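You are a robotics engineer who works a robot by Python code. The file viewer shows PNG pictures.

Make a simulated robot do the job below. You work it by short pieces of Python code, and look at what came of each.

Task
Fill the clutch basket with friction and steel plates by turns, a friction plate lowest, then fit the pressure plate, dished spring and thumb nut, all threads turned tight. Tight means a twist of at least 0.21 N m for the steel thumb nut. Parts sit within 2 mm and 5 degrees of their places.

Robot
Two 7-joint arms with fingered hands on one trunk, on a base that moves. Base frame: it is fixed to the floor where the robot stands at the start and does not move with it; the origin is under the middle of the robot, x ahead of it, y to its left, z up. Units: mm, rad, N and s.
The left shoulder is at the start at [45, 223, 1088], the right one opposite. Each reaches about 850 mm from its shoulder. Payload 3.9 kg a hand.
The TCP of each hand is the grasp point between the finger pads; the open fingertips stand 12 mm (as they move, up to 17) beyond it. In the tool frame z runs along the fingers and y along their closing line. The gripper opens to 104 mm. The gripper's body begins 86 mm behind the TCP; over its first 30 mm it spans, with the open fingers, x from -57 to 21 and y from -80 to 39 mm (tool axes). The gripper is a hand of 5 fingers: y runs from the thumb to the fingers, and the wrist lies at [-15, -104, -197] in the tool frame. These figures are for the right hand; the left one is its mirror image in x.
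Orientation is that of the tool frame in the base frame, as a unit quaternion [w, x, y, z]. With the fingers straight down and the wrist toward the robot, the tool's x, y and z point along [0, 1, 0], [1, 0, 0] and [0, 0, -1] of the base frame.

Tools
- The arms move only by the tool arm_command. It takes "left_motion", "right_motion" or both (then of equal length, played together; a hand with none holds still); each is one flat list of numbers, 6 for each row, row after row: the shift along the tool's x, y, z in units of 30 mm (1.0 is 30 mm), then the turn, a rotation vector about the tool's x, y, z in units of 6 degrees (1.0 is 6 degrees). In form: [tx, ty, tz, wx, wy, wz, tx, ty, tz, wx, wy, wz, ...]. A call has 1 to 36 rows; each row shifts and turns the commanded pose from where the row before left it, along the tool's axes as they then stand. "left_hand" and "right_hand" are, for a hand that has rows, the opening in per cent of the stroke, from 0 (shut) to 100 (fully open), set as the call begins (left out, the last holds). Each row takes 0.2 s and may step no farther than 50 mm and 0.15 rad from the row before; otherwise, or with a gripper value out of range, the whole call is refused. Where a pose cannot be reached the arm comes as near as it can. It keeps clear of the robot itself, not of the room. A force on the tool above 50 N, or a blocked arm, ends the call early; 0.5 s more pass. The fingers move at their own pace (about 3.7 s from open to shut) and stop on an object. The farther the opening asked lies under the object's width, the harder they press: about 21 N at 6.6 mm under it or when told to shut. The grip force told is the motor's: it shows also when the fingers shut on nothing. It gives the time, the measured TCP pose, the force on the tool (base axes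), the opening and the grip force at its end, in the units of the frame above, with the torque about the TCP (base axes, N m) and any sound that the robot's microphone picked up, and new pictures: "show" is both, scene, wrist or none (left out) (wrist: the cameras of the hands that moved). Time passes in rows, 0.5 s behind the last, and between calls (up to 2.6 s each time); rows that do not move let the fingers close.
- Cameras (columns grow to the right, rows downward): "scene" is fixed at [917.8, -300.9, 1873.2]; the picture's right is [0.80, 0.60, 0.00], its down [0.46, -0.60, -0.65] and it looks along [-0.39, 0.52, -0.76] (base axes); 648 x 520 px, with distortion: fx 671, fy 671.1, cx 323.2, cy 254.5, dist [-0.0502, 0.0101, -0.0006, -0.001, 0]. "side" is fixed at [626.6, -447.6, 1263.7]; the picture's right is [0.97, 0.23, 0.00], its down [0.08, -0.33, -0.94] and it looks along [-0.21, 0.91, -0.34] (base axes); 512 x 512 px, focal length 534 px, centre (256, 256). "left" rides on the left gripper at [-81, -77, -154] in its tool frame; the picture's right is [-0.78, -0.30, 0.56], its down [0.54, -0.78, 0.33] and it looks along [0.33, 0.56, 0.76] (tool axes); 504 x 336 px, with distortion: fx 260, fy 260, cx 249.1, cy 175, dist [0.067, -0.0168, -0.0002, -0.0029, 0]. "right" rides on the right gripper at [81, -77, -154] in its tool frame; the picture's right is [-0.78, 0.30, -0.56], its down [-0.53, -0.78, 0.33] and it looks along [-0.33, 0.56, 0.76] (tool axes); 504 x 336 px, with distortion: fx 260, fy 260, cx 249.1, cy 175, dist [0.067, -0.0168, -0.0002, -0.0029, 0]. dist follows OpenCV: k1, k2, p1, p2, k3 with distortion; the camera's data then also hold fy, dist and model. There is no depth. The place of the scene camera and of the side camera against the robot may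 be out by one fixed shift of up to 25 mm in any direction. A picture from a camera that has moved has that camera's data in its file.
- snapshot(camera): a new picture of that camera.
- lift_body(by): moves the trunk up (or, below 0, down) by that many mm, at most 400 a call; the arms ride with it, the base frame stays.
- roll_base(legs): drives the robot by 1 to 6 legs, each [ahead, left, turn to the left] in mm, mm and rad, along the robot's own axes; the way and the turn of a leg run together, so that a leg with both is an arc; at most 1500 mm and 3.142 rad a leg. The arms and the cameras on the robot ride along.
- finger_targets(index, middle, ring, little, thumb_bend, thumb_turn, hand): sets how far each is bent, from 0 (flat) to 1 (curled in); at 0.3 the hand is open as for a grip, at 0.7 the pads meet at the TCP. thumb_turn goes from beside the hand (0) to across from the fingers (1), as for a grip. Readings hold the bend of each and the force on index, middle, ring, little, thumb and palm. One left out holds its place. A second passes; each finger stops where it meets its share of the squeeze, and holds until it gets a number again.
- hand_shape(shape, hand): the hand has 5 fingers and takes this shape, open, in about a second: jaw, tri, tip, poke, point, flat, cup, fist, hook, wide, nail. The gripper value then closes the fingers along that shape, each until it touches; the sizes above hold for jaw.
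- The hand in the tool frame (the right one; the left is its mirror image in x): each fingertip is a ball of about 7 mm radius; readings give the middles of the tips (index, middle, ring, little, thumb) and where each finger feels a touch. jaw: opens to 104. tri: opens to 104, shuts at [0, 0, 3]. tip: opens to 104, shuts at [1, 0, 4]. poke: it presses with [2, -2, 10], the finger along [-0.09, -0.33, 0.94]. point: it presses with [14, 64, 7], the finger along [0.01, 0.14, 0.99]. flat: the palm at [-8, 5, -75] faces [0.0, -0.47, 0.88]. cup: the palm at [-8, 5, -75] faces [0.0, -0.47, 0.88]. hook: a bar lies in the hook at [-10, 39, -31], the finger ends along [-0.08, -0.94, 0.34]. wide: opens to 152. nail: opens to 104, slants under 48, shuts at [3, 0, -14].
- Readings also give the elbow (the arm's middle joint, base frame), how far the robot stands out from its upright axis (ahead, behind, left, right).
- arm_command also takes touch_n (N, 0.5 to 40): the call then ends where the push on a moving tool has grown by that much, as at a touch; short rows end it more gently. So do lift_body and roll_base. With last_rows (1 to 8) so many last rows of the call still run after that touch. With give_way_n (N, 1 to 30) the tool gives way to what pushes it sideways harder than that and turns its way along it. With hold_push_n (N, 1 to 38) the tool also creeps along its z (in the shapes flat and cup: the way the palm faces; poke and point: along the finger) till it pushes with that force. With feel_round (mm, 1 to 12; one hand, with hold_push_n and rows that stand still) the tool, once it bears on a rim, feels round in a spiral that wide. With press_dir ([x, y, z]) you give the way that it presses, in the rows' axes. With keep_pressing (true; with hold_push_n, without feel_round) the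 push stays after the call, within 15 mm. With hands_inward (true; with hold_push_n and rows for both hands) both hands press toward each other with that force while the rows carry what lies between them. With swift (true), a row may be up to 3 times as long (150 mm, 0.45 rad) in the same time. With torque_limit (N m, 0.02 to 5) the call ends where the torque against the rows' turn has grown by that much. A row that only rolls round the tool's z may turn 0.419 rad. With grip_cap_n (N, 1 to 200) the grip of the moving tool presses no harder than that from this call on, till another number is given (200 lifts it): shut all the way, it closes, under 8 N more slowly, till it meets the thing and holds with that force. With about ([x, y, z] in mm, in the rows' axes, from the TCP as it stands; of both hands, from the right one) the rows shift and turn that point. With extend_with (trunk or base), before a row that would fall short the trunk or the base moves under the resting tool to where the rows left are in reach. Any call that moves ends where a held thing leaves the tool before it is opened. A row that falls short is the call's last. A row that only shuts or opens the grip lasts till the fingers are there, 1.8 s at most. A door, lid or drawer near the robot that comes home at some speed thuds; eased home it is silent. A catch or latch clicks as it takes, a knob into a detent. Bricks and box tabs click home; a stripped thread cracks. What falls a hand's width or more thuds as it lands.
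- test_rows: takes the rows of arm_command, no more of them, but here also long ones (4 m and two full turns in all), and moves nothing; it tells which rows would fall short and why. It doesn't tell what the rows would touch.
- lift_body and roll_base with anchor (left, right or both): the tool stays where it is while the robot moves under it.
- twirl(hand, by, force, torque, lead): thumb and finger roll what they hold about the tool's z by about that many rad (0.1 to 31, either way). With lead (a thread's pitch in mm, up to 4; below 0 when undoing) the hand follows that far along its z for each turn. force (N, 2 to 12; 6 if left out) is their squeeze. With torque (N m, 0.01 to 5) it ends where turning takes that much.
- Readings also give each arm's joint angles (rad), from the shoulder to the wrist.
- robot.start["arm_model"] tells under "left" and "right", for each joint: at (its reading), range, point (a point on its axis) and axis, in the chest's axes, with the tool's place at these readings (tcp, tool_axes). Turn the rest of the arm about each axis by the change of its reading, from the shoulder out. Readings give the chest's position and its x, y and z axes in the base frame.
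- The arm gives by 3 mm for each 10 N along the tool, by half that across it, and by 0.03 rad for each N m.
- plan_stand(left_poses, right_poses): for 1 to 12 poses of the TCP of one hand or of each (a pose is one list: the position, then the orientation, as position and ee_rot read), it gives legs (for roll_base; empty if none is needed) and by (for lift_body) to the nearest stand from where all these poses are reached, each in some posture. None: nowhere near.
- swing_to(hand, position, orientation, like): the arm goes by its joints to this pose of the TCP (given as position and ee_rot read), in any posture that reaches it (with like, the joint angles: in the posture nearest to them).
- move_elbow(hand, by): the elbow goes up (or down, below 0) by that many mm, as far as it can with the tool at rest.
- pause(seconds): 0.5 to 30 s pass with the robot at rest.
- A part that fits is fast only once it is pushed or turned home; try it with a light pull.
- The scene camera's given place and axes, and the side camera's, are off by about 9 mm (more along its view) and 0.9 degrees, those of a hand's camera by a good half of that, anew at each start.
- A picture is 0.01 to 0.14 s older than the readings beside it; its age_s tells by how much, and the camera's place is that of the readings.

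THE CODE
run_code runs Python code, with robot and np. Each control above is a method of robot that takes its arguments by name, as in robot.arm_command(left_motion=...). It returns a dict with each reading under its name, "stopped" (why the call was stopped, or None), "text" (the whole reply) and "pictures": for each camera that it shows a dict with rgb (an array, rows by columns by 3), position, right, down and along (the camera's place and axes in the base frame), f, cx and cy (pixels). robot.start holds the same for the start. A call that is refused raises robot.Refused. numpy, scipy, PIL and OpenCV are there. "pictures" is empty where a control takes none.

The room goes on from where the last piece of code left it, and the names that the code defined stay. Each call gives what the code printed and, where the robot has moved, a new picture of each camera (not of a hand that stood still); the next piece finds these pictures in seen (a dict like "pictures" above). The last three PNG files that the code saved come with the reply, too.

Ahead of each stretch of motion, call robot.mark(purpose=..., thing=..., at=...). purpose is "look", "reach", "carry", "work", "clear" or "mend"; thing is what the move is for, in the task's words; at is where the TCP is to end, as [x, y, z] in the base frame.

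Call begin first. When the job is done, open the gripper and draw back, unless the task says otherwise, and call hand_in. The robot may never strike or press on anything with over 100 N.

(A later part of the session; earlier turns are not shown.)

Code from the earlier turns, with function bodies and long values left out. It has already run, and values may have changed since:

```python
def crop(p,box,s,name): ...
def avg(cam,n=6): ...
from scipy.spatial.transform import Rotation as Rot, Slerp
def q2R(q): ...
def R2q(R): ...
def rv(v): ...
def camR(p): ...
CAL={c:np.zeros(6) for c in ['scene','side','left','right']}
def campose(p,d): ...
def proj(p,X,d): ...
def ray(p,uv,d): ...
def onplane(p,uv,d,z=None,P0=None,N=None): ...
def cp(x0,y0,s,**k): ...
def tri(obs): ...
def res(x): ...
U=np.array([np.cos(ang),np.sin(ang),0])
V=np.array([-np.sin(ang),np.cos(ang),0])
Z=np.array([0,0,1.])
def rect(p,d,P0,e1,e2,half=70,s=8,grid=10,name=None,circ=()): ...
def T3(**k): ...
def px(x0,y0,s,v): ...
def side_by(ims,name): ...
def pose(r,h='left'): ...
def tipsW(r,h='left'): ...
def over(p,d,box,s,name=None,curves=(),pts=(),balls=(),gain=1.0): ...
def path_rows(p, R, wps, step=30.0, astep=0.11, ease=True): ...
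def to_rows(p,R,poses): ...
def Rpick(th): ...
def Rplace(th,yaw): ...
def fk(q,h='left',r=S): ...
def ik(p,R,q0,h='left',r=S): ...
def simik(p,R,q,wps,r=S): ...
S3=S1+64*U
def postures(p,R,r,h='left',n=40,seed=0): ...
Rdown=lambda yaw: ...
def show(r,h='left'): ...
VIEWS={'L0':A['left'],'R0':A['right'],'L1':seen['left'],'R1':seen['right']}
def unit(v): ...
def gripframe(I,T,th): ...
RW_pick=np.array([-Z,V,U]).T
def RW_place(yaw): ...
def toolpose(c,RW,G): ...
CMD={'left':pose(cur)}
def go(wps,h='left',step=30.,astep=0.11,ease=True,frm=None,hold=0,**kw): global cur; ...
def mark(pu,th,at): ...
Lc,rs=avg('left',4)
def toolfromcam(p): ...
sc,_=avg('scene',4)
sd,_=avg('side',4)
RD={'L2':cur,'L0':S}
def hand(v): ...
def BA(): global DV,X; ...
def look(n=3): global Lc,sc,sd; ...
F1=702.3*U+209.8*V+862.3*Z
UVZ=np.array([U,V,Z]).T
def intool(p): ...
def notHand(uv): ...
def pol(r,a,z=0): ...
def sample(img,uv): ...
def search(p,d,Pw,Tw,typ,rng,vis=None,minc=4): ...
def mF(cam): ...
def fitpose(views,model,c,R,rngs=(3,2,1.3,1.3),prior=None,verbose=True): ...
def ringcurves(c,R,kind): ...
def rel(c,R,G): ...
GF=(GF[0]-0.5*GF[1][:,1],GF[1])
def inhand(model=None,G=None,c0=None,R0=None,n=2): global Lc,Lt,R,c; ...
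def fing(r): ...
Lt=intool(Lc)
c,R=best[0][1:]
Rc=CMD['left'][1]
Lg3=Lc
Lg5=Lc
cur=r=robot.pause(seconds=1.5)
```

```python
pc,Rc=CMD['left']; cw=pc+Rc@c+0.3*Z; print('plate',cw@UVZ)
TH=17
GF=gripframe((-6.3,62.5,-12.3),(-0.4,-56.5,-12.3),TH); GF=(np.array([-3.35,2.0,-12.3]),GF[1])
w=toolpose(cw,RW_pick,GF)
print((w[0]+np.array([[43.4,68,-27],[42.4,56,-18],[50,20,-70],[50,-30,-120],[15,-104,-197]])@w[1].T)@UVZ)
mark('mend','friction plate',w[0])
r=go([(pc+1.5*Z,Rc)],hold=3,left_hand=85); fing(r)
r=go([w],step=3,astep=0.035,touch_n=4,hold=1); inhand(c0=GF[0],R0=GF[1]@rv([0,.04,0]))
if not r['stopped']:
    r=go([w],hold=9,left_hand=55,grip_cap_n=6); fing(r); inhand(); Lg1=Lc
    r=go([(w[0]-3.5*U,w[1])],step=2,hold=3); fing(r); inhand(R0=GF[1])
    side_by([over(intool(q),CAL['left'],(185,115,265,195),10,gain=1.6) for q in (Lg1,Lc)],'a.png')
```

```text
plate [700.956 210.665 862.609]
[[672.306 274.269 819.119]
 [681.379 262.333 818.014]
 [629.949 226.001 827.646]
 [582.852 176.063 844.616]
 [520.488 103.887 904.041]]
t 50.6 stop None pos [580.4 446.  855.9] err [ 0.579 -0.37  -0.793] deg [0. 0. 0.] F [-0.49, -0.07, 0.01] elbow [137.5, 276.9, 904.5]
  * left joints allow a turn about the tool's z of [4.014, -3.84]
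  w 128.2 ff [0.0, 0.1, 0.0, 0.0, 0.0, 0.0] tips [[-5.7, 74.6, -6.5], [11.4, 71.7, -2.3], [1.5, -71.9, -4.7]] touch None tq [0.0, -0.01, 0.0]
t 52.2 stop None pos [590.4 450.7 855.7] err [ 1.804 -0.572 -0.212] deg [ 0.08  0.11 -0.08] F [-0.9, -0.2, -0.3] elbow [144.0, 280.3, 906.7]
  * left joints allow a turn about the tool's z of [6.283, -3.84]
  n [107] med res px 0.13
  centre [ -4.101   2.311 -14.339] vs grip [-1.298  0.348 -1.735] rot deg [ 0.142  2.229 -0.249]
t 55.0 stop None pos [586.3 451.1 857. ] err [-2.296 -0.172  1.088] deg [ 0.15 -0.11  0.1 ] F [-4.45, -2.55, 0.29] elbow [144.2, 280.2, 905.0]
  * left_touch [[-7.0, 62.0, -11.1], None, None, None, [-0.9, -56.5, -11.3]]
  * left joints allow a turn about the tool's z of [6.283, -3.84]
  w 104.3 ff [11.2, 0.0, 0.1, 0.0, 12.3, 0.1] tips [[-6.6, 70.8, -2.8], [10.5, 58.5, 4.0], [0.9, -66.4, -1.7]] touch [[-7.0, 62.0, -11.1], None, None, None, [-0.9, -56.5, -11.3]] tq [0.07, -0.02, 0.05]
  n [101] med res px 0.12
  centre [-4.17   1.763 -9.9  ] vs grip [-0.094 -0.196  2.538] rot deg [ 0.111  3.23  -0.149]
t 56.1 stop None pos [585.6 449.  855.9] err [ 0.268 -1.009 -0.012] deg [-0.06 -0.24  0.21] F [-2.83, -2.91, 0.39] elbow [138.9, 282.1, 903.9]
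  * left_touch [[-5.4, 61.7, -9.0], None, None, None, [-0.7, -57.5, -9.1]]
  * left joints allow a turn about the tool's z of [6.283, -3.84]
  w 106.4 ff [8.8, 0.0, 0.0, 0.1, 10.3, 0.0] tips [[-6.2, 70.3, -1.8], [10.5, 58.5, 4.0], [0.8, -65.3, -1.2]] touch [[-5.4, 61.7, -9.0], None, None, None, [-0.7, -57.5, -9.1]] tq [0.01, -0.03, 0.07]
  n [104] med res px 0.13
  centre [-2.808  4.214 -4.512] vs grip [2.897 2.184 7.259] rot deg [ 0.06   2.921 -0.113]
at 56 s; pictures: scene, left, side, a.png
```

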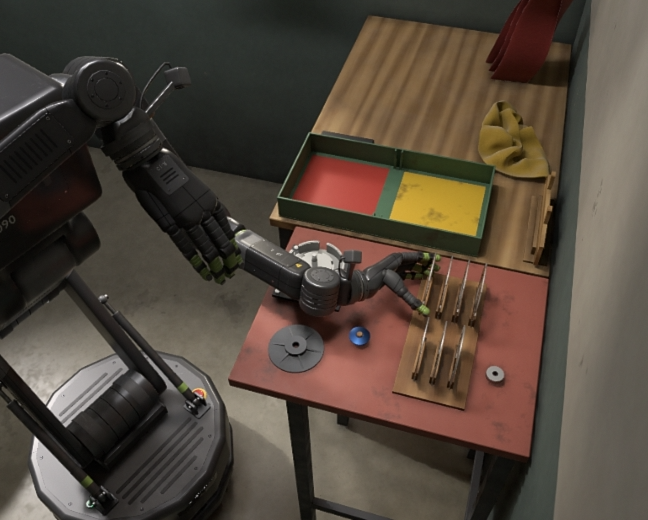

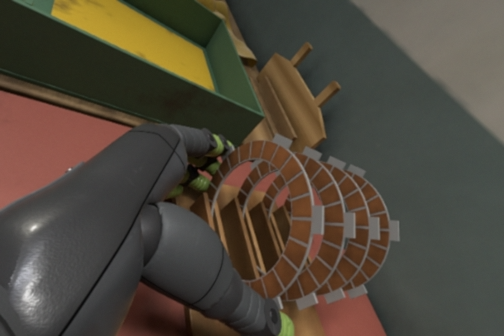

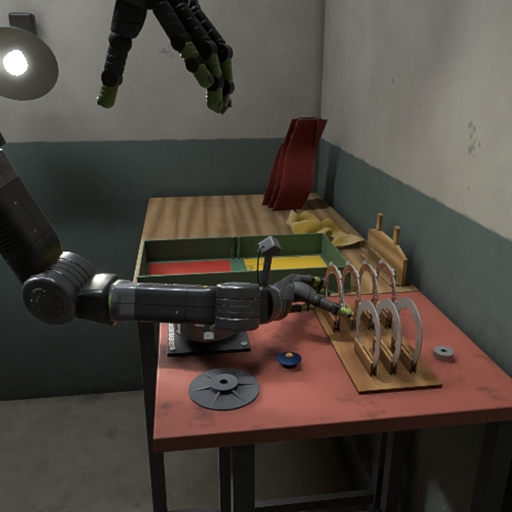

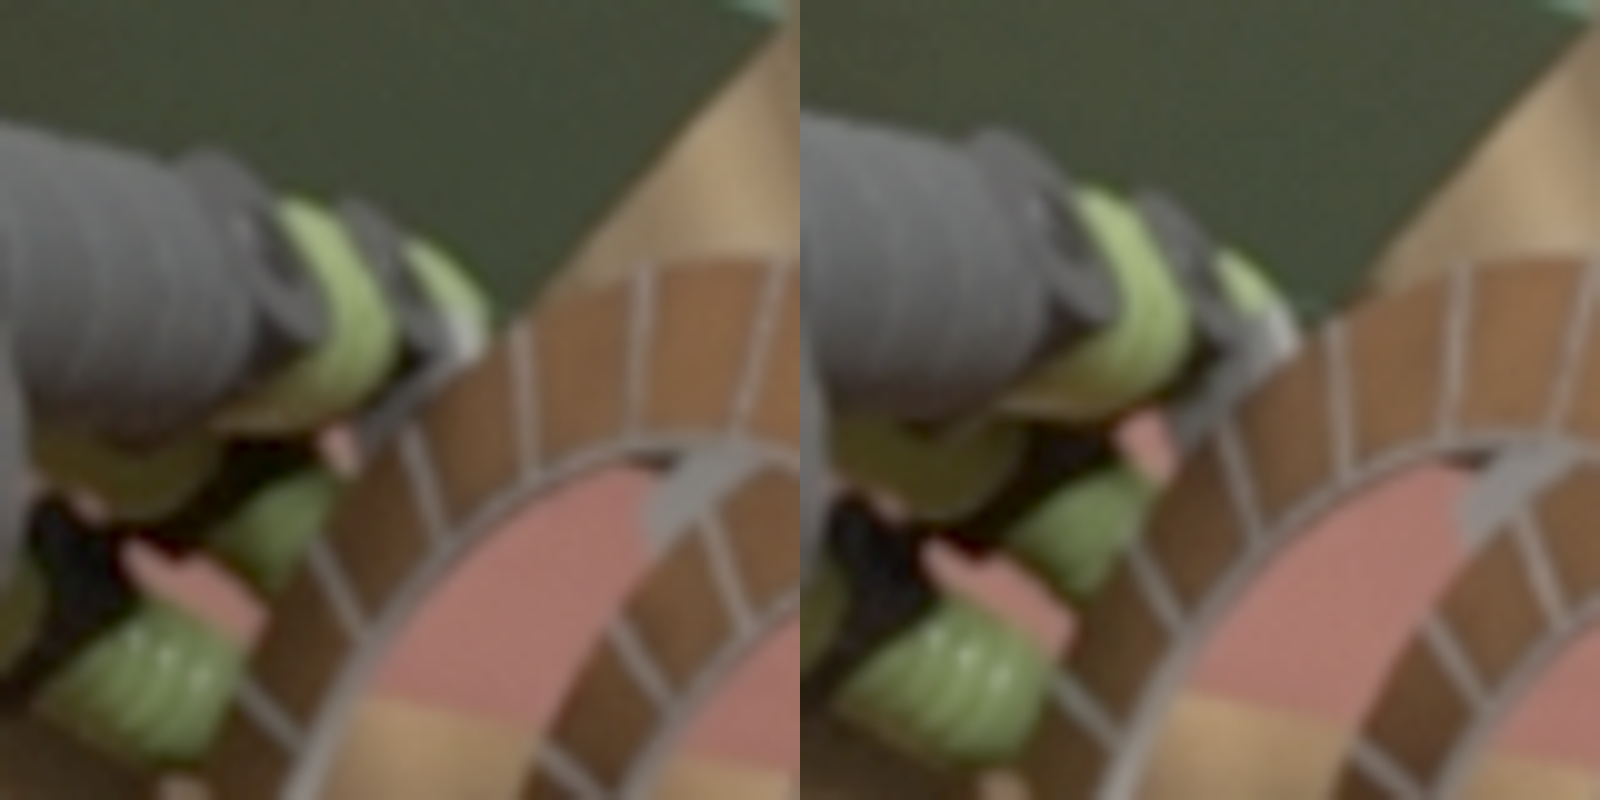

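```python
C=np.array([364.9,364.2,0])
def Rlay(phi,tilt):
    d=-pol(1,phi)[0]; t=np.radians(tilt); z=d*np.cos(t)-Z*np.sin(t); y=-d*np.sin(t)-Z*np.cos(t); return np.array([np.cross(y,z),y,z]).T
Rtop=np.array([V,U,-Z]).T
pc,Rc=CMD['left']; qc=np.array(cur['left_joint angles'])
for phi in (81.7,141.7,201.7,261.7,321.7):
    Rl=Rlay(phi,15); pl=C+850*Z-55*Rl[:,2]
    o=postures(pl,Rl,cur,n=20); print(phi,len(o))
    if len(o): print(o[np.linspace(0,len(o)-1,4).astype(int)].round(2))
    w=[(pc-30*U+30*Z,Rc),(F1+100*Z,Rtop),(F1+55*Z,Rtop),(F1+110*Z,Rtop),(pl+60*Z,Rl),(pl,Rl),(pl+60*Z,Rl),(S3+100*Z,Rtop),(S3+55*Z,Rtop),(F1+96*U+55*Z,Rtop)]
    print(robot.test_rows(left_motion=to_rows(pc,Rc,w))['text'].split('\n')[0])
```

```text
81.7 17
[[ 317.19  295.21 1095.04    1.26    0.17    1.77    1.18   -1.3    -1.99    0.01]
 [ 317.19  295.22 1095.05    1.26    0.17    1.77    1.18   -1.3    -1.99    0.01]
 [ 105.47  457.37  993.55    0.33    0.79    0.15    1.18    1.3    -1.99    1.22]
 [ 108.83  529.5  1138.48    0.93    1.28   -1.31    1.18    2.19   -1.4     1.12]]
every row is in reach
141.7 15
[[  20.79  272.39  879.32   -0.      0.1     0.95    2.03    0.83   -1.99    1.92]
 [  20.79  272.39  879.32   -0.      0.1     0.95    2.03    0.83   -1.99    1.92]
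 [ 333.29  243.78 1121.19    1.37    0.01    2.08    2.03   -0.94   -1.88    0.29]
 [  32.58  541.98 1271.88   -0.04    1.83   -0.92    2.03   -2.84   -0.14    0.87]]
every row is in reach
201.7 15
[[ -61.53  107.69  905.63   -0.29   -0.38    0.43    2.47   -0.06   -1.36    2.91]
 [-111.56  339.5   925.26   -0.47    0.36    0.06    2.47   -0.01   -1.39   -2.53]
 [  22.19  526.7  1083.21   -0.05    1.24   -0.73    2.47    0.05   -1.37   -1.54]
 [  96.05  534.42 1145.47    1.03    1.32   -1.92    2.47    0.06   -1.36   -1.21]]
left hand would fall short: row 5, 6, 7, 8 (row 5: joint 4 at its end (1 is at the shoulder); short by 38.0 mm and 0.401 rad; another posture of the arm reaches the last pose; with extend_with the robot looks for a place from which the rows are in reach)
261.7 12
[[  71.11  103.97  901.96    0.14   -0.37    0.04    1.95   -1.04   -1.73   -2.1 ]
 [  80.24  193.95  882.76    0.16   -0.07   -0.18    1.95   -0.79   -1.99   -1.9 ]
 [ 242.24  424.47 1079.25    1.09    0.73   -1.58    1.95    0.79   -1.99   -0.49]
 [ 242.25  424.47 1079.25    1.09    0.73   -1.58    1.95    0.79   -1.99   -0.49]]
every row is in reach
321.7 12
[[ 259.62  138.72  999.28    0.84   -0.29    0.65    1.08   -1.26   -1.97   -1.22]
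 [ 258.34  142.91  996.13    0.83   -0.28    0.61    1.08   -1.23   -1.99   -1.21]
 [ 283.91  376.39 1093.49    1.19    0.55   -1.45    1.08    1.23   -1.99   -0.13]
 [ 283.91  376.39 1093.5     1.19    0.55   -1.45    1.08    1.23   -1.99   -0.13]]
every row is in reach
at 56 s; pictures: scene, side
```

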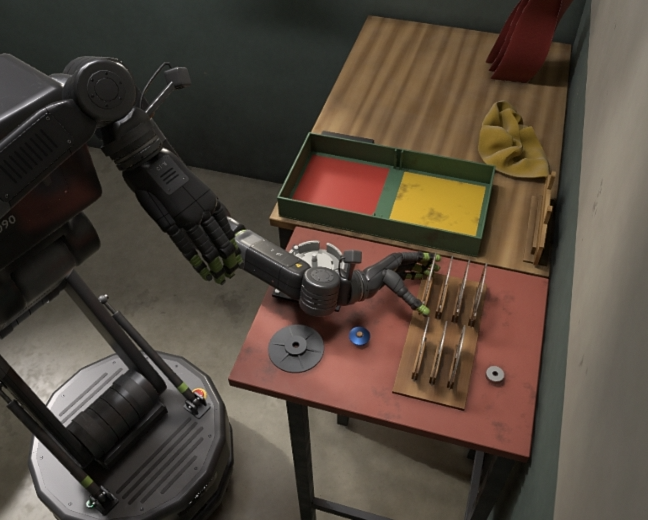

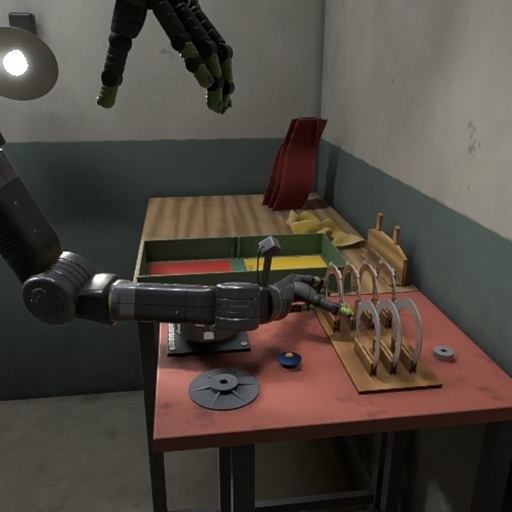

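```python
PHI=81.7
def carry_wps(p0,phi0,t0,p1,phi1,t1,n=8,bow=0):
    return [((1-s)*p0+s*p1+bow*np.sin(np.pi*s)*Z,Rlay(phi0+(phi1-phi0)*s,t0+(t1-t0)*s)) for s in np.arange(1,n+1)/n]
pc,Rc=CMD['left']
ptop=699.5*U+(210.3-2.5)*V+(862.3+48.5+3.7)*Z
Rl=Rlay(PHI,15); pl=C+850*Z-52*Rl[:,2]
w=[(pc-25*U+12*Z,Rc),(ptop+35*Z,Rtop),(ptop,Rtop),(ptop+40*Z,Rtop)]+carry_wps(ptop+40*Z,21.15,90,pl+50*Z,PHI,15,bow=35)+[(pl,Rl)]
print(robot.test_rows(left_motion=to_rows(pc,Rc,w))['text'].split('\n')[0])
mark('mend','friction plate',ptop+30*Z)
r=go([(pc,Rc)],hold=4,left_hand=86); fing(r)
Rm=Slerp([0,1],Rot.from_matrix([Rc,Rtop]))
r=go([(pc-25*U+8*Z,Rc),(ptop-35*U+0*Z,Rm(0.3).as_matrix())],step=15,astep=0.12)
r=go([(ptop-15*U+35*Z,Rm(0.7).as_matrix()),(ptop+30*Z,Rtop)],step=15,astep=0.1,left_hand=15,grip_cap_n=200); show(r)
```

```text
every row is in reach
t 58.1 stop None pos [586.2 450.5 854.9] err [ 0.868  0.491 -1.012] deg [-0.11 -0.09  0.04] F [-0.64, -0.68, -0.02] elbow [141.0, 280.4, 903.2]
  * left joints allow a turn about the tool's z of [6.283, -3.84]
  w 131.1 ff [0.0, 0.1, 0.0, 0.0, 0.0, 0.0] tips [[-5.9, 71.7, -6.2], [10.7, 71.7, -4.3], [-0.3, -73.1, -5.8]] touch None tq [-0.04, 0.0, 0.01]
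t 60.3 stop None pos [544.4 435.2 913.8] err [-0.362  1.639 -0.7  ] deg [ 0.28 -0.23 -0.14] F [0.6, -0.2, 0.2] elbow [81.3, 363.0, 917.3]
  * left joints allow a turn about the tool's z of [5.76, -4.014]
t 63.8 stop None pos [578.6 446.  944. ] err [ 1.195 -0.19  -0.5  ] deg [-0.04 -0.25  0.2 ] F [0.9, 0.6, -0.1] elbow [187.6, 460.5, 1052.2]
  * left joints allow a turn about the tool's z of [1.571, -1.745]
t 63.8 stop None
  position [578.6, 446.0, 944.0]
  ee_rot [0.002, 0.564, 0.826, 0.001]
  wrist_force [0.9, 0.6, -0.1]
  ft_torque [0.01, 0.01, 0.01]
  gripper_width 21.8
  finger_force 0.0
  bend [0.61, 0.62, 0.61, 0.61, 0.62, 1.0]
  finger forces [0.0, 0.0, 0.1, 0.1, 0.0, 0.0]
  fingertips [[-6.2, 17.9, 3.9], [10.5, 18.2, 3.6], [27.2, 18.6, -0.1], [42.8, 20.1, -12.1], [0.2, -19.6, 3.0]]
  joint angles [0.789, 0.834, -0.44, 1.433, 0.632, -1.351, 0.545]
  elbow [187.6, 460.5, 1052.2]
  * left joints allow a turn about the tool's z of [1.571, -1.745]
at 64 s; pictures: scene, left, side
```

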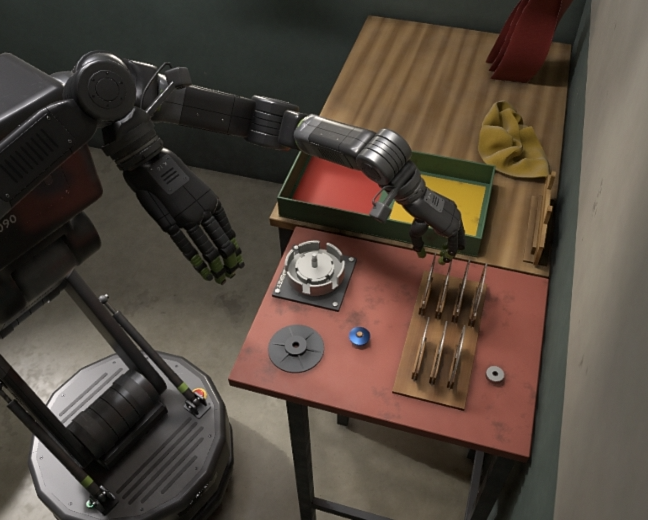

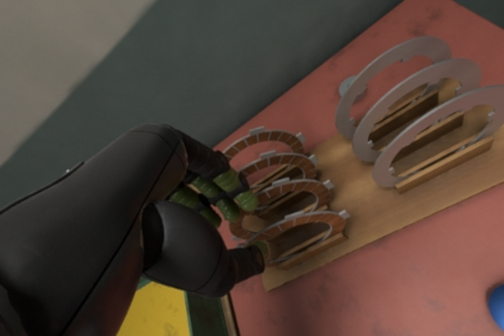

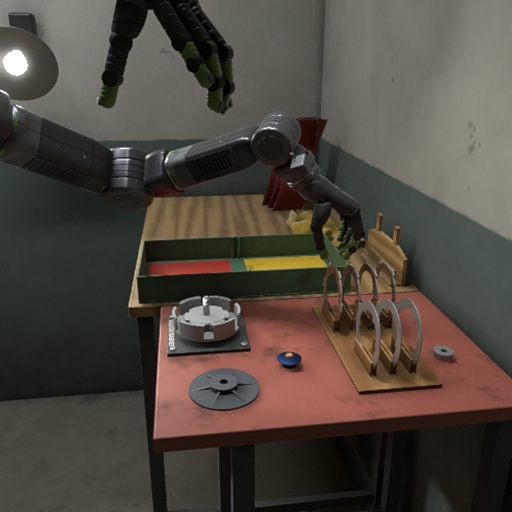

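```python
look(4); Lt=intool(Lc); VIEWS['L3']=Lc; RD['L3']=cur
side_by([over(sc,CAL['scene'],(390,190,480,300),10,balls=tipsW(cur)[[0,4]],gain=1.7),over(sd,CAL['side'],(295,185,385,295),10,balls=tipsW(cur)[[0,4]],gain=1.9)],'c.png')
p_,R_=CMD['left']
c,R=fitpose([(Lt,CAL['left'],notHand)],mF,(701*U+210.3*V+862.3*Z-p_)@R_,R_.T@RW_pick@rv([0,.04,0])); print(c,(p_+R_@c)@UVZ,np.degrees(Rot.from_matrix(RW_pick.T@R_@R).as_rotvec()))
over(Lt,CAL['left'],(170,110,380,300),7,'a.png',curves=ringcurves(c,R,'F'),balls=np.array(cur['left_fingertips']),gain=1.6)
```

```text
n [115] med res px 0.34
[ 4.006  1.227 82.319] [700.727 211.806 862.181] [ 1.551  1.542 -0.417]
at 64 s; pictures: c.png, a.png
```

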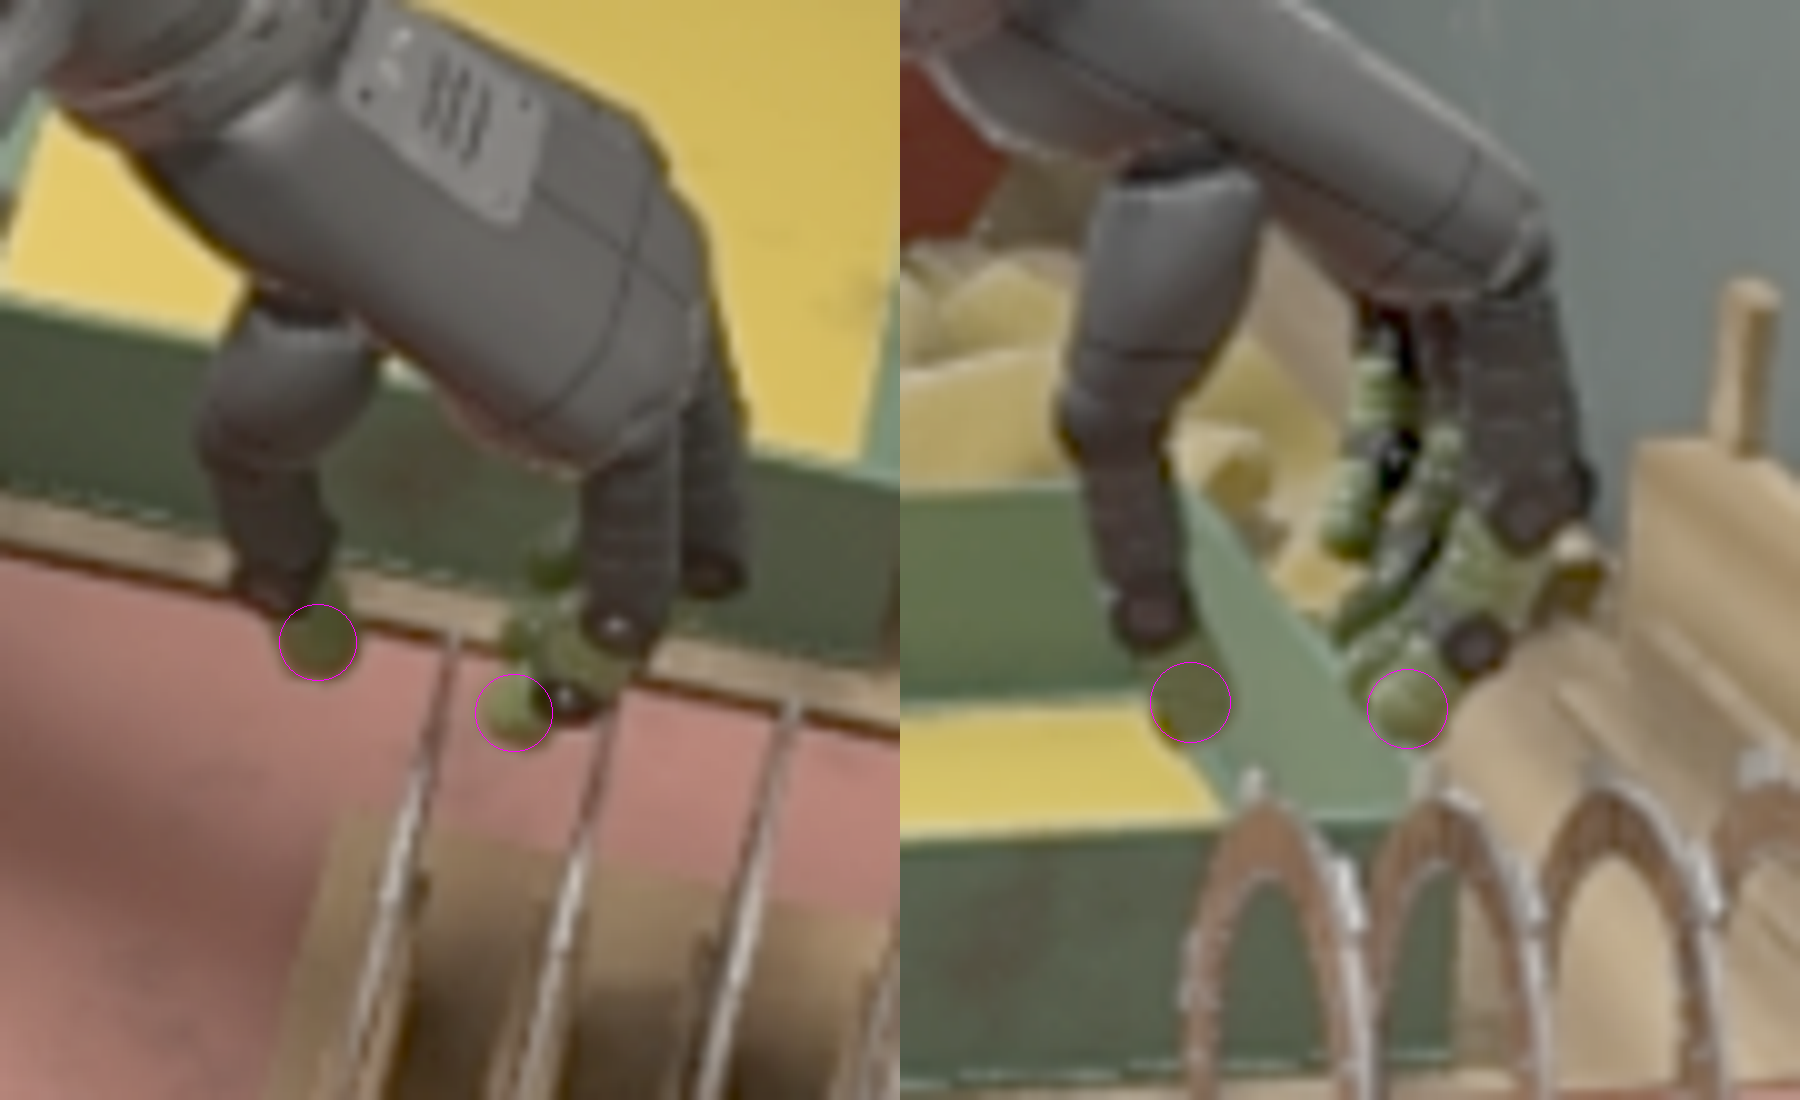

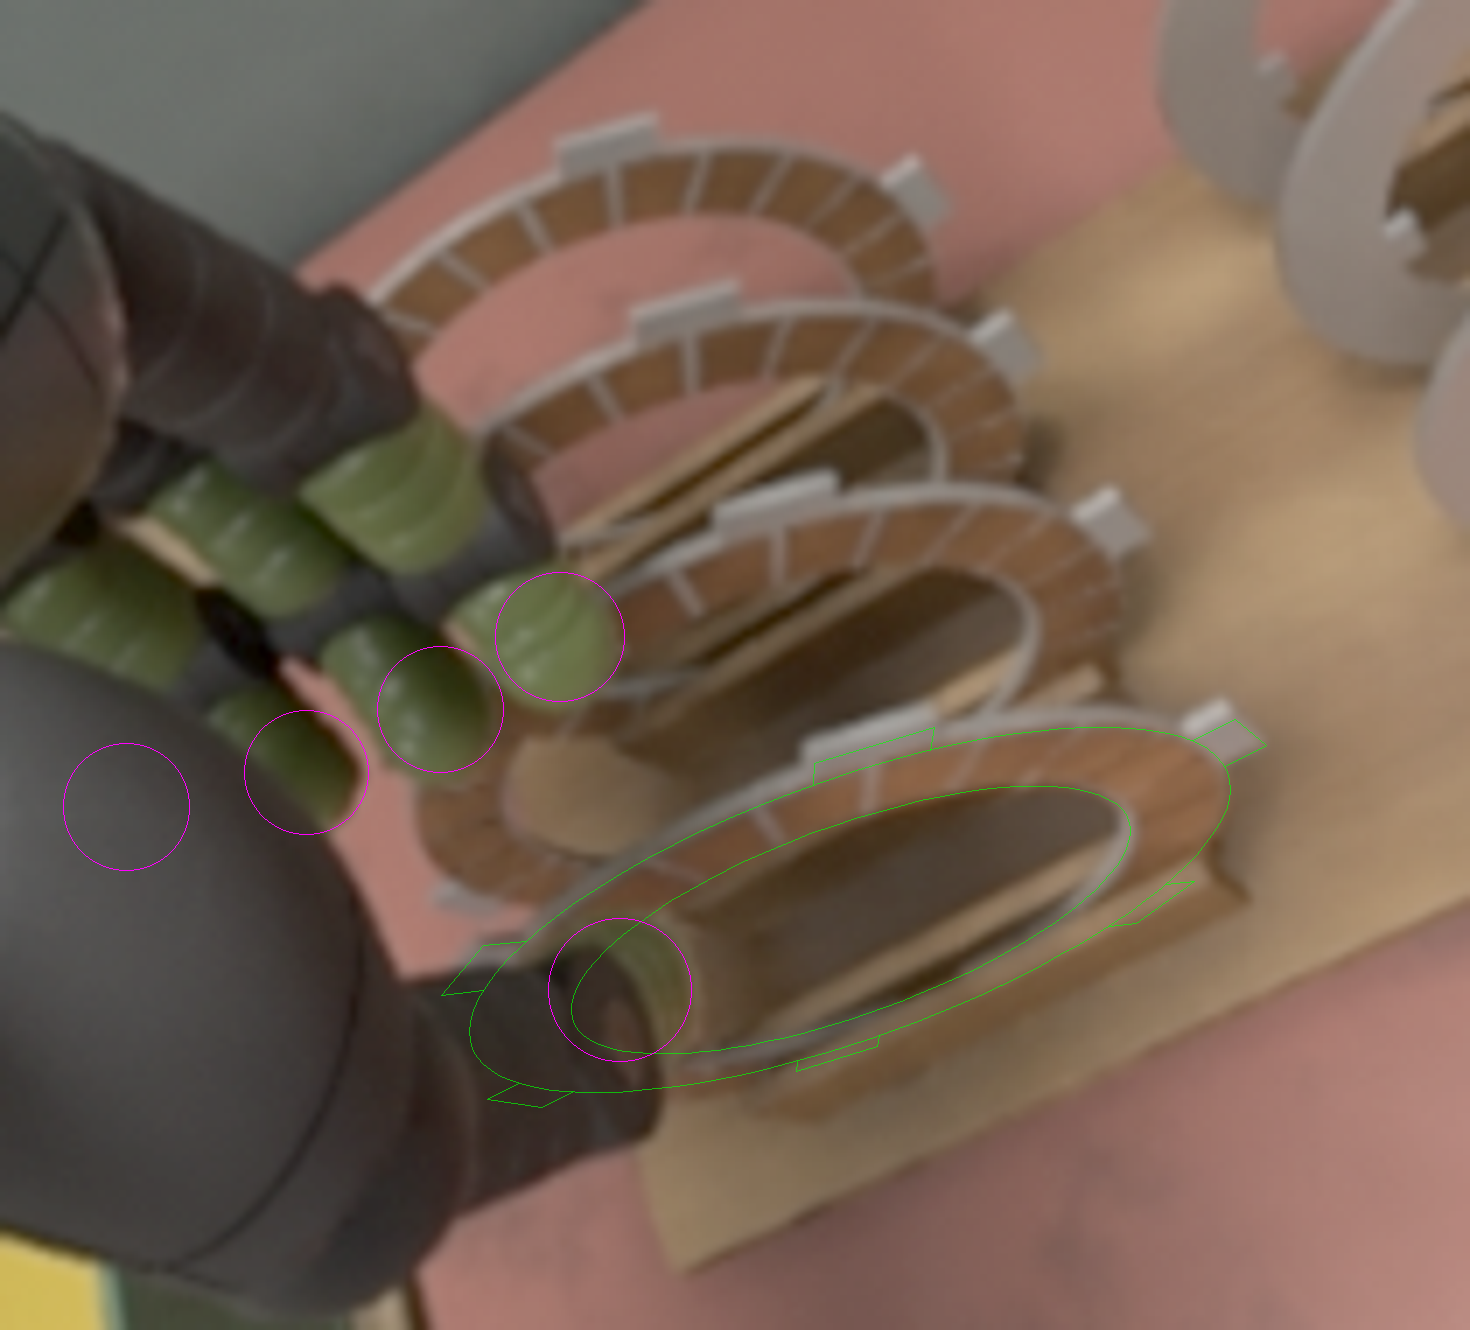

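```python
mark('reach','friction plate',ptop)
r=go([(ptop+0.8*U,Rtop)],step=8,left_hand=9.5,touch_n=3); fing(r)
if not r['stopped']:
    r=go([CMD['left']],hold=6,left_hand=0); fing(r); print(r['left_fingertips'],r['left_bend'])
look(4); Lt=intool(Lc)
HANDPOLY=np.array([(-5,200),(128,121),(160,119),(232,150),(252,185),(262,200),(262,235),(240,262),(215,280),(150,300),(140,340),(-5,340)],np.float32)
GP=(np.array([2.5,0,52.2]),Rtop.T@RW_pick)
c,R=fitpose([(Lt,CAL['left'],notHand)],mF,GP[0],GP[1]); rel(c,R,GP)
side_by([over(sc,CAL['scene'],(390,200,480,310),10,balls=tipsW(cur)[[0,4]],gain=1.7),over(sd,CAL['side'],(295,200,385,310),10,balls=tipsW(cur)[[0,4]],gain=1.9)],'c.png')
over(Lt,CAL['left'],(170,110,380,300),7,'a.png',curves=ringcurves(c,R,'F'),balls=np.array(cur['left_fingertips']),gain=1.6)
```

```text
t 65.8 stop None pos [577.4 447.1 915.2] err [-0.751  0.622  0.7  ] deg [ 0.06 -0.32  0.2 ] F [-1.4, 0.5, 1.5] elbow [180.7, 454.7, 1042.9]
  * left_touch [None, [10.1, 33.1, -0.2], None, None, None]
  * left joints allow a turn about the tool's z of [1.396, -1.745]
  w 13.1 ff [0.0, 2.2, 0.1, 0.1, 0.0, 0.0] tips [[-6.0, 14.0, 4.0], [11.0, 13.1, 3.8], [-0.4, -15.2, 2.4]] touch [None, [10.1, 33.1, -0.2], None, None, None] tq [0.03, -0.03, 0.08]
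t 68.0 stop None pos [577.5 446.2 913.4] err [-0.651 -0.278 -1.1  ] deg [-0.22 -0.12 -0.21] F [-0.17, -0.09, 0.47] elbow [179.9, 456.8, 1044.2]
  * left_touch [[-7.2, 1.0, 4.0], [10.2, 1.3, 3.7], [26.3, 0.5, 1.6], None, [0.0, -2.2, 3.1]]
  * left joints allow a turn about the tool's z of [1.396, -1.745]
  w 0.0 ff [10.4, 4.9, 4.4, 0.1, 19.6, 0.1] tips [[-7.1, 5.7, 3.6], [10.4, 5.7, 4.7], [0.4, -8.1, 2.9]] touch [[-7.2, 1.0, 4.0], [10.2, 1.3, 3.7], [26.3, 0.5, 1.6], None, [0.0, -2.2, 3.1]] tq [-0.01, -0.02, -0.12]
[[-7.1, 5.7, 3.6], [10.4, 5.7, 4.7], [28.7, 4.9, 0.0], [42.1, 2.9, -12.3], [0.4, -8.1, 2.9]] [0.7, 0.7, 0.7, 0.72, 0.71, 1.0]
  n [94] med res px 0.35
  centre [ 4.068  0.802 53.142] vs grip [0.942 1.568 0.802] rot deg [ 1.071  0.319 -0.848]
at 68 s; pictures: scene, left, side, c.png, a.png
```

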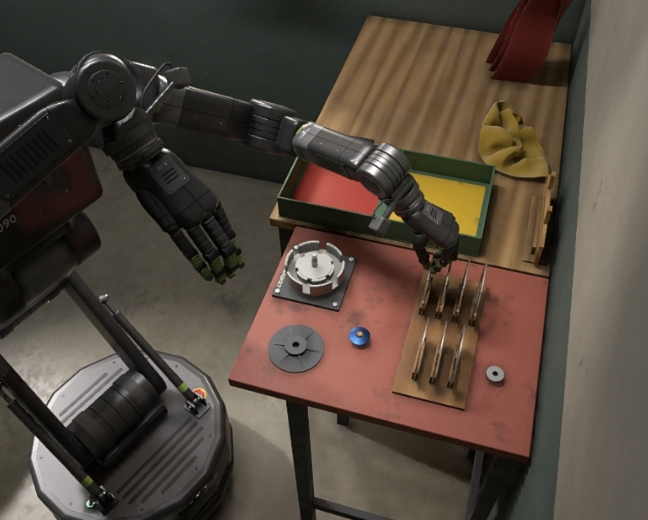

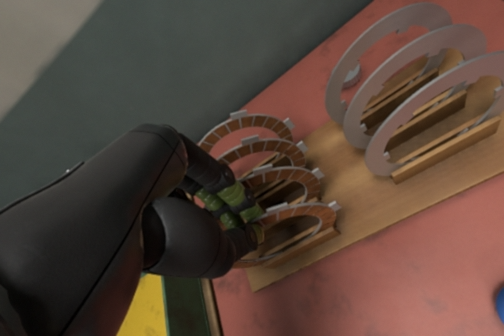

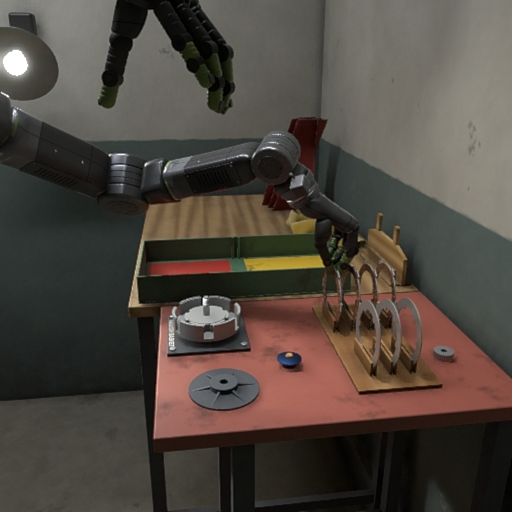

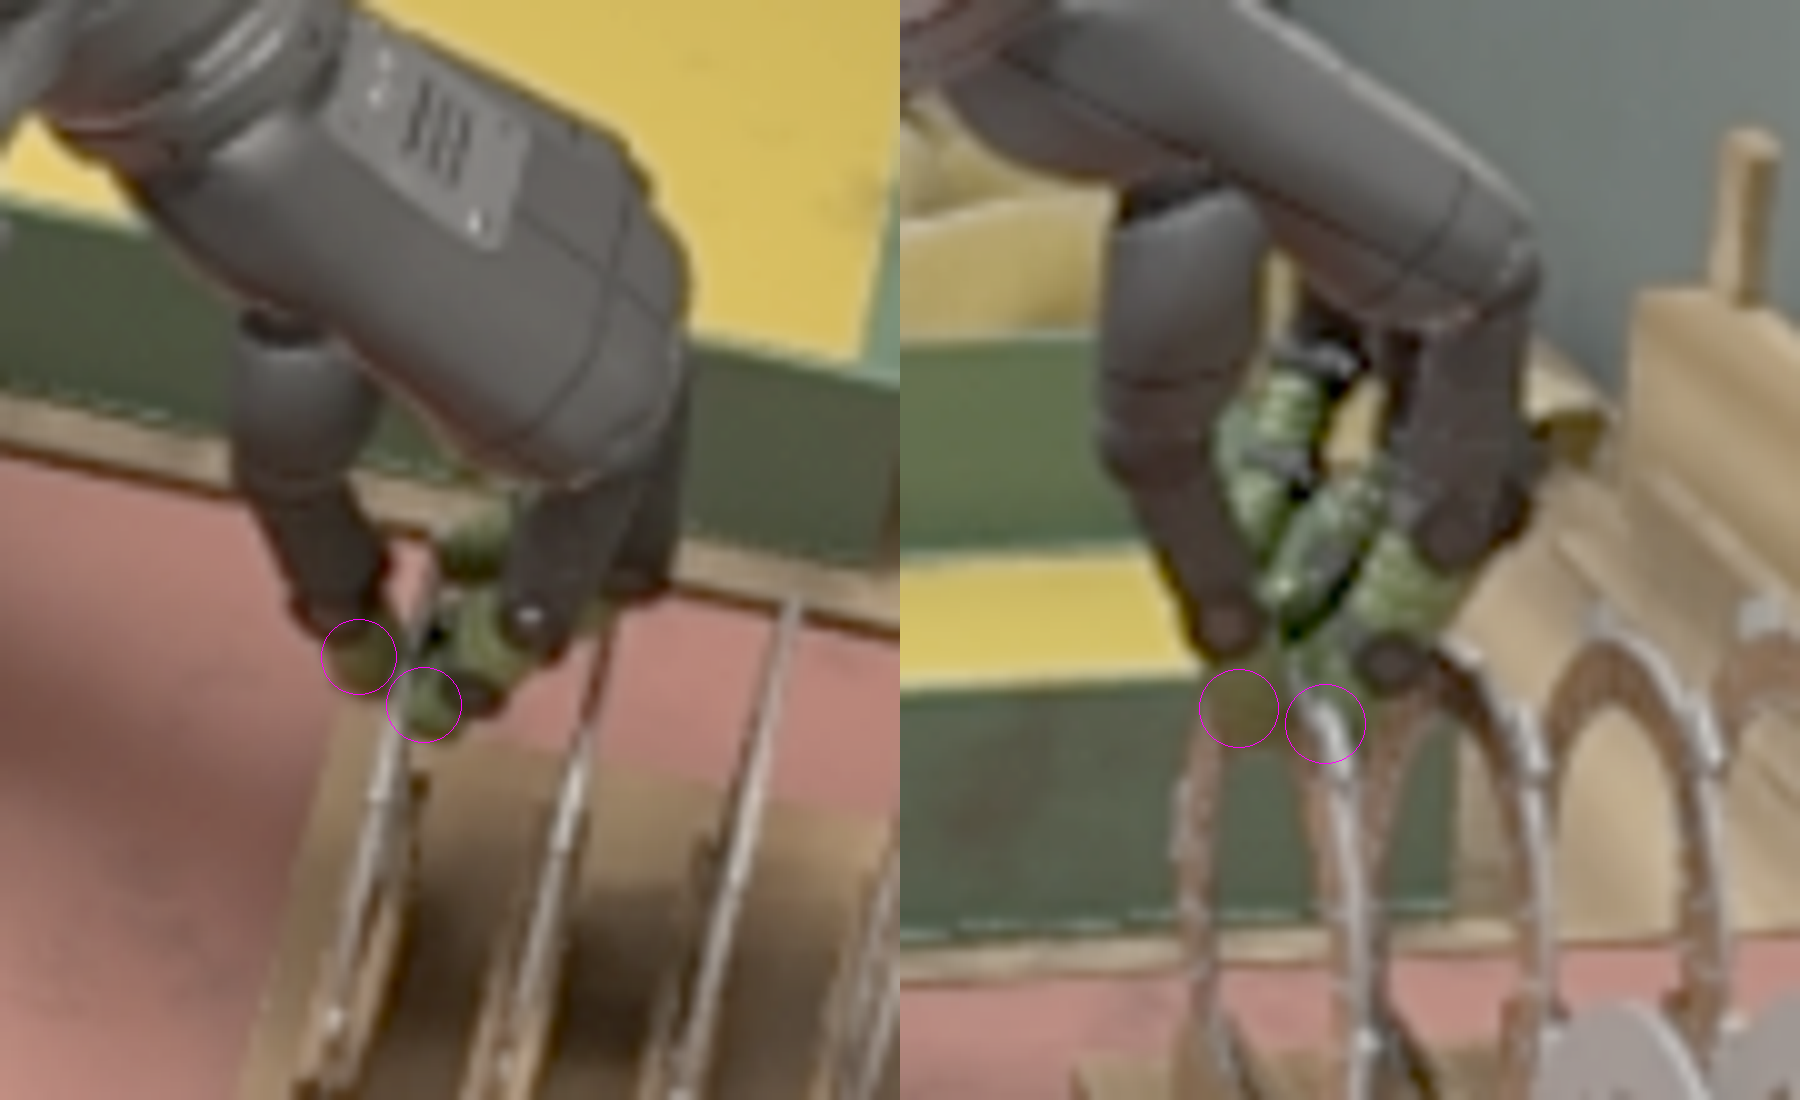

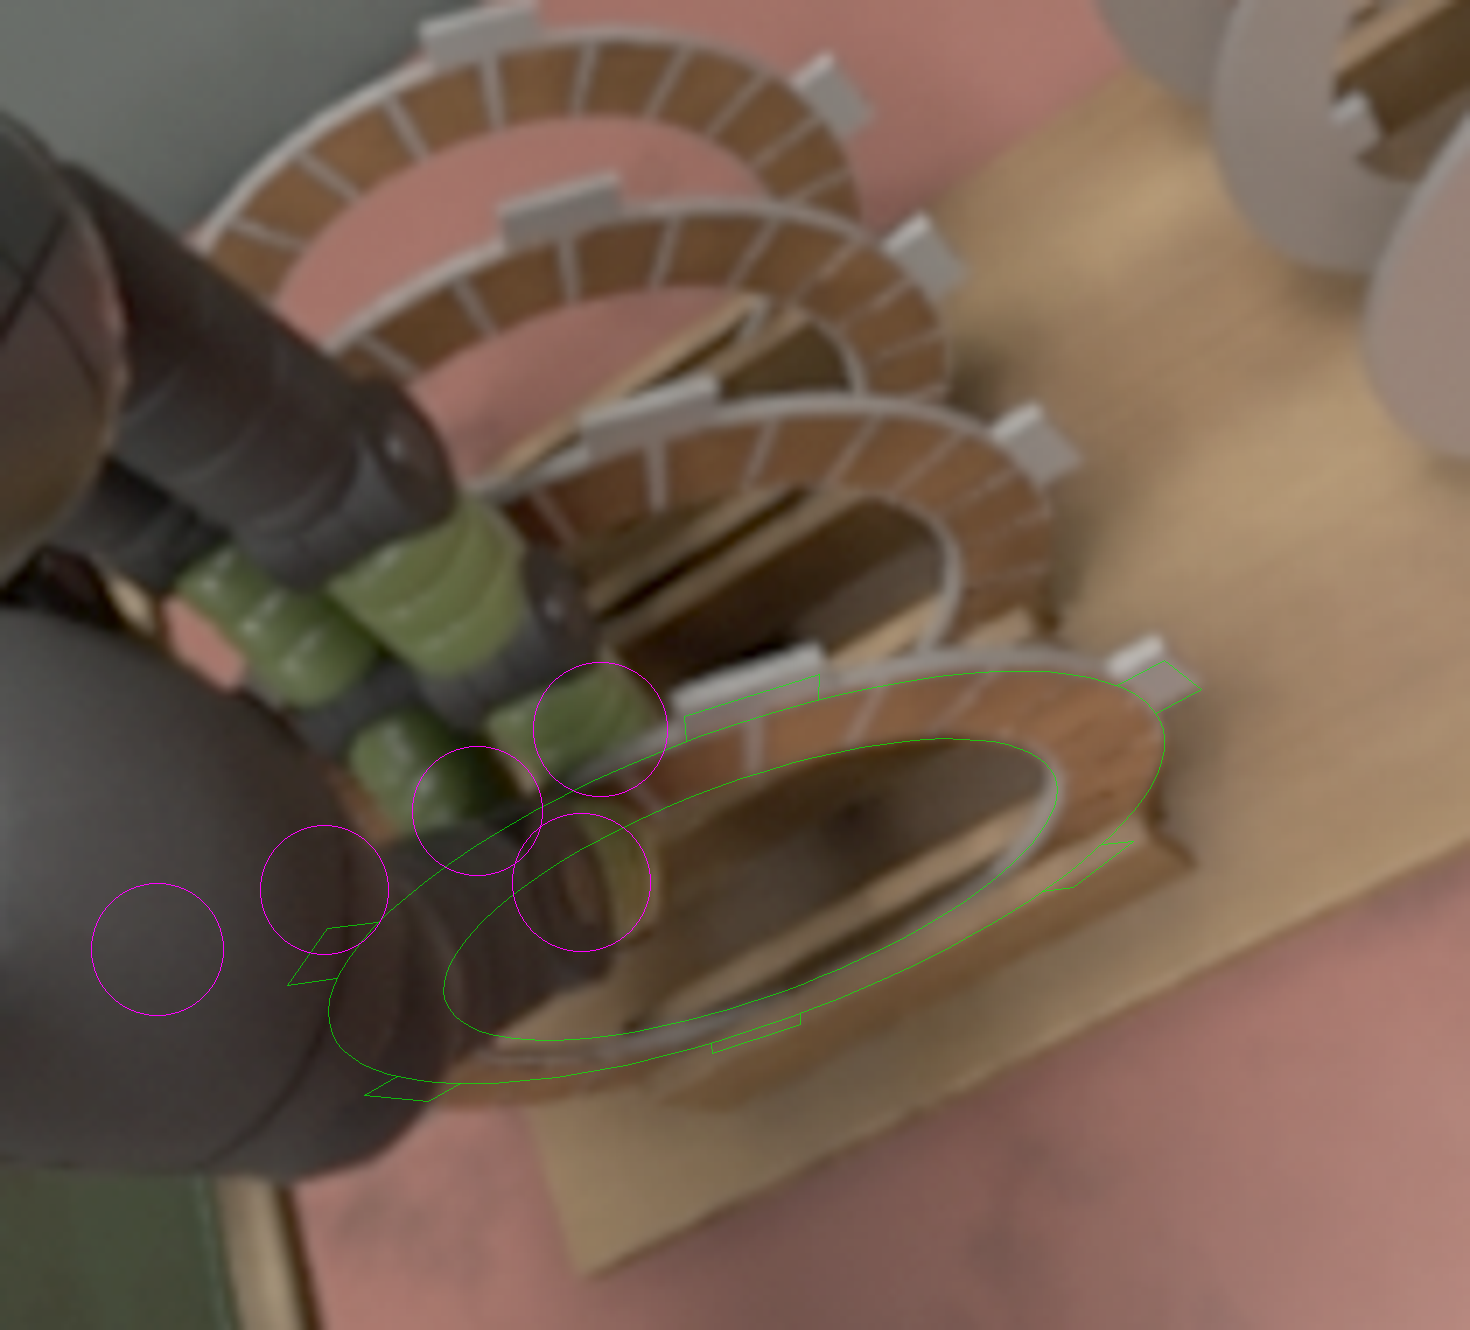

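```python
mark('carry','friction plate',pl)
r=go([(CMD['left'][0]+34*Z,Rtop)],step=9); fing(r)
look(3); Lt=intool(Lc)
side_by([over(sc,CAL['scene'],(390,190,480,300),10,gain=1.7),over(sd,CAL['side'],(295,210,385,320),10,gain=1.9)],'c.png')
over(Lt,CAL['left'],(170,110,380,300),7,'a.png',curves=ringcurves(c,R,'F'),gain=1.6)
```

```text
t 69.5 stop None pos [579.  447.1 948.1] err [ 0.849  0.622 -0.4  ] deg [0.   0.   0.04] F [0.1, -0.7, -0.4] elbow [189.6, 462.0, 1057.6]
  * left_touch [[-6.9, 3.0, 4.0], [10.7, 1.1, 3.5], [25.8, -2.1, 0.1], None, [-0.1, -0.4, 3.8]]
  * left joints allow a turn about the tool's z of [1.571, -1.745]
  w 0.0 ff [12.2, 5.0, 1.3, 0.0, 18.4, 0.0] tips [[-5.7, 6.6, 4.3], [10.9, 4.8, 2.5], [-1.4, -4.7, 1.9]] touch [[-6.9, 3.0, 4.0], [10.7, 1.1, 3.5], [25.8, -2.1, 0.1], None, [-0.1, -0.4, 3.8]] tq [-0.01, 0.02, -0.01]
at 69 s; pictures: scene, left, side, c.png, a.png
```

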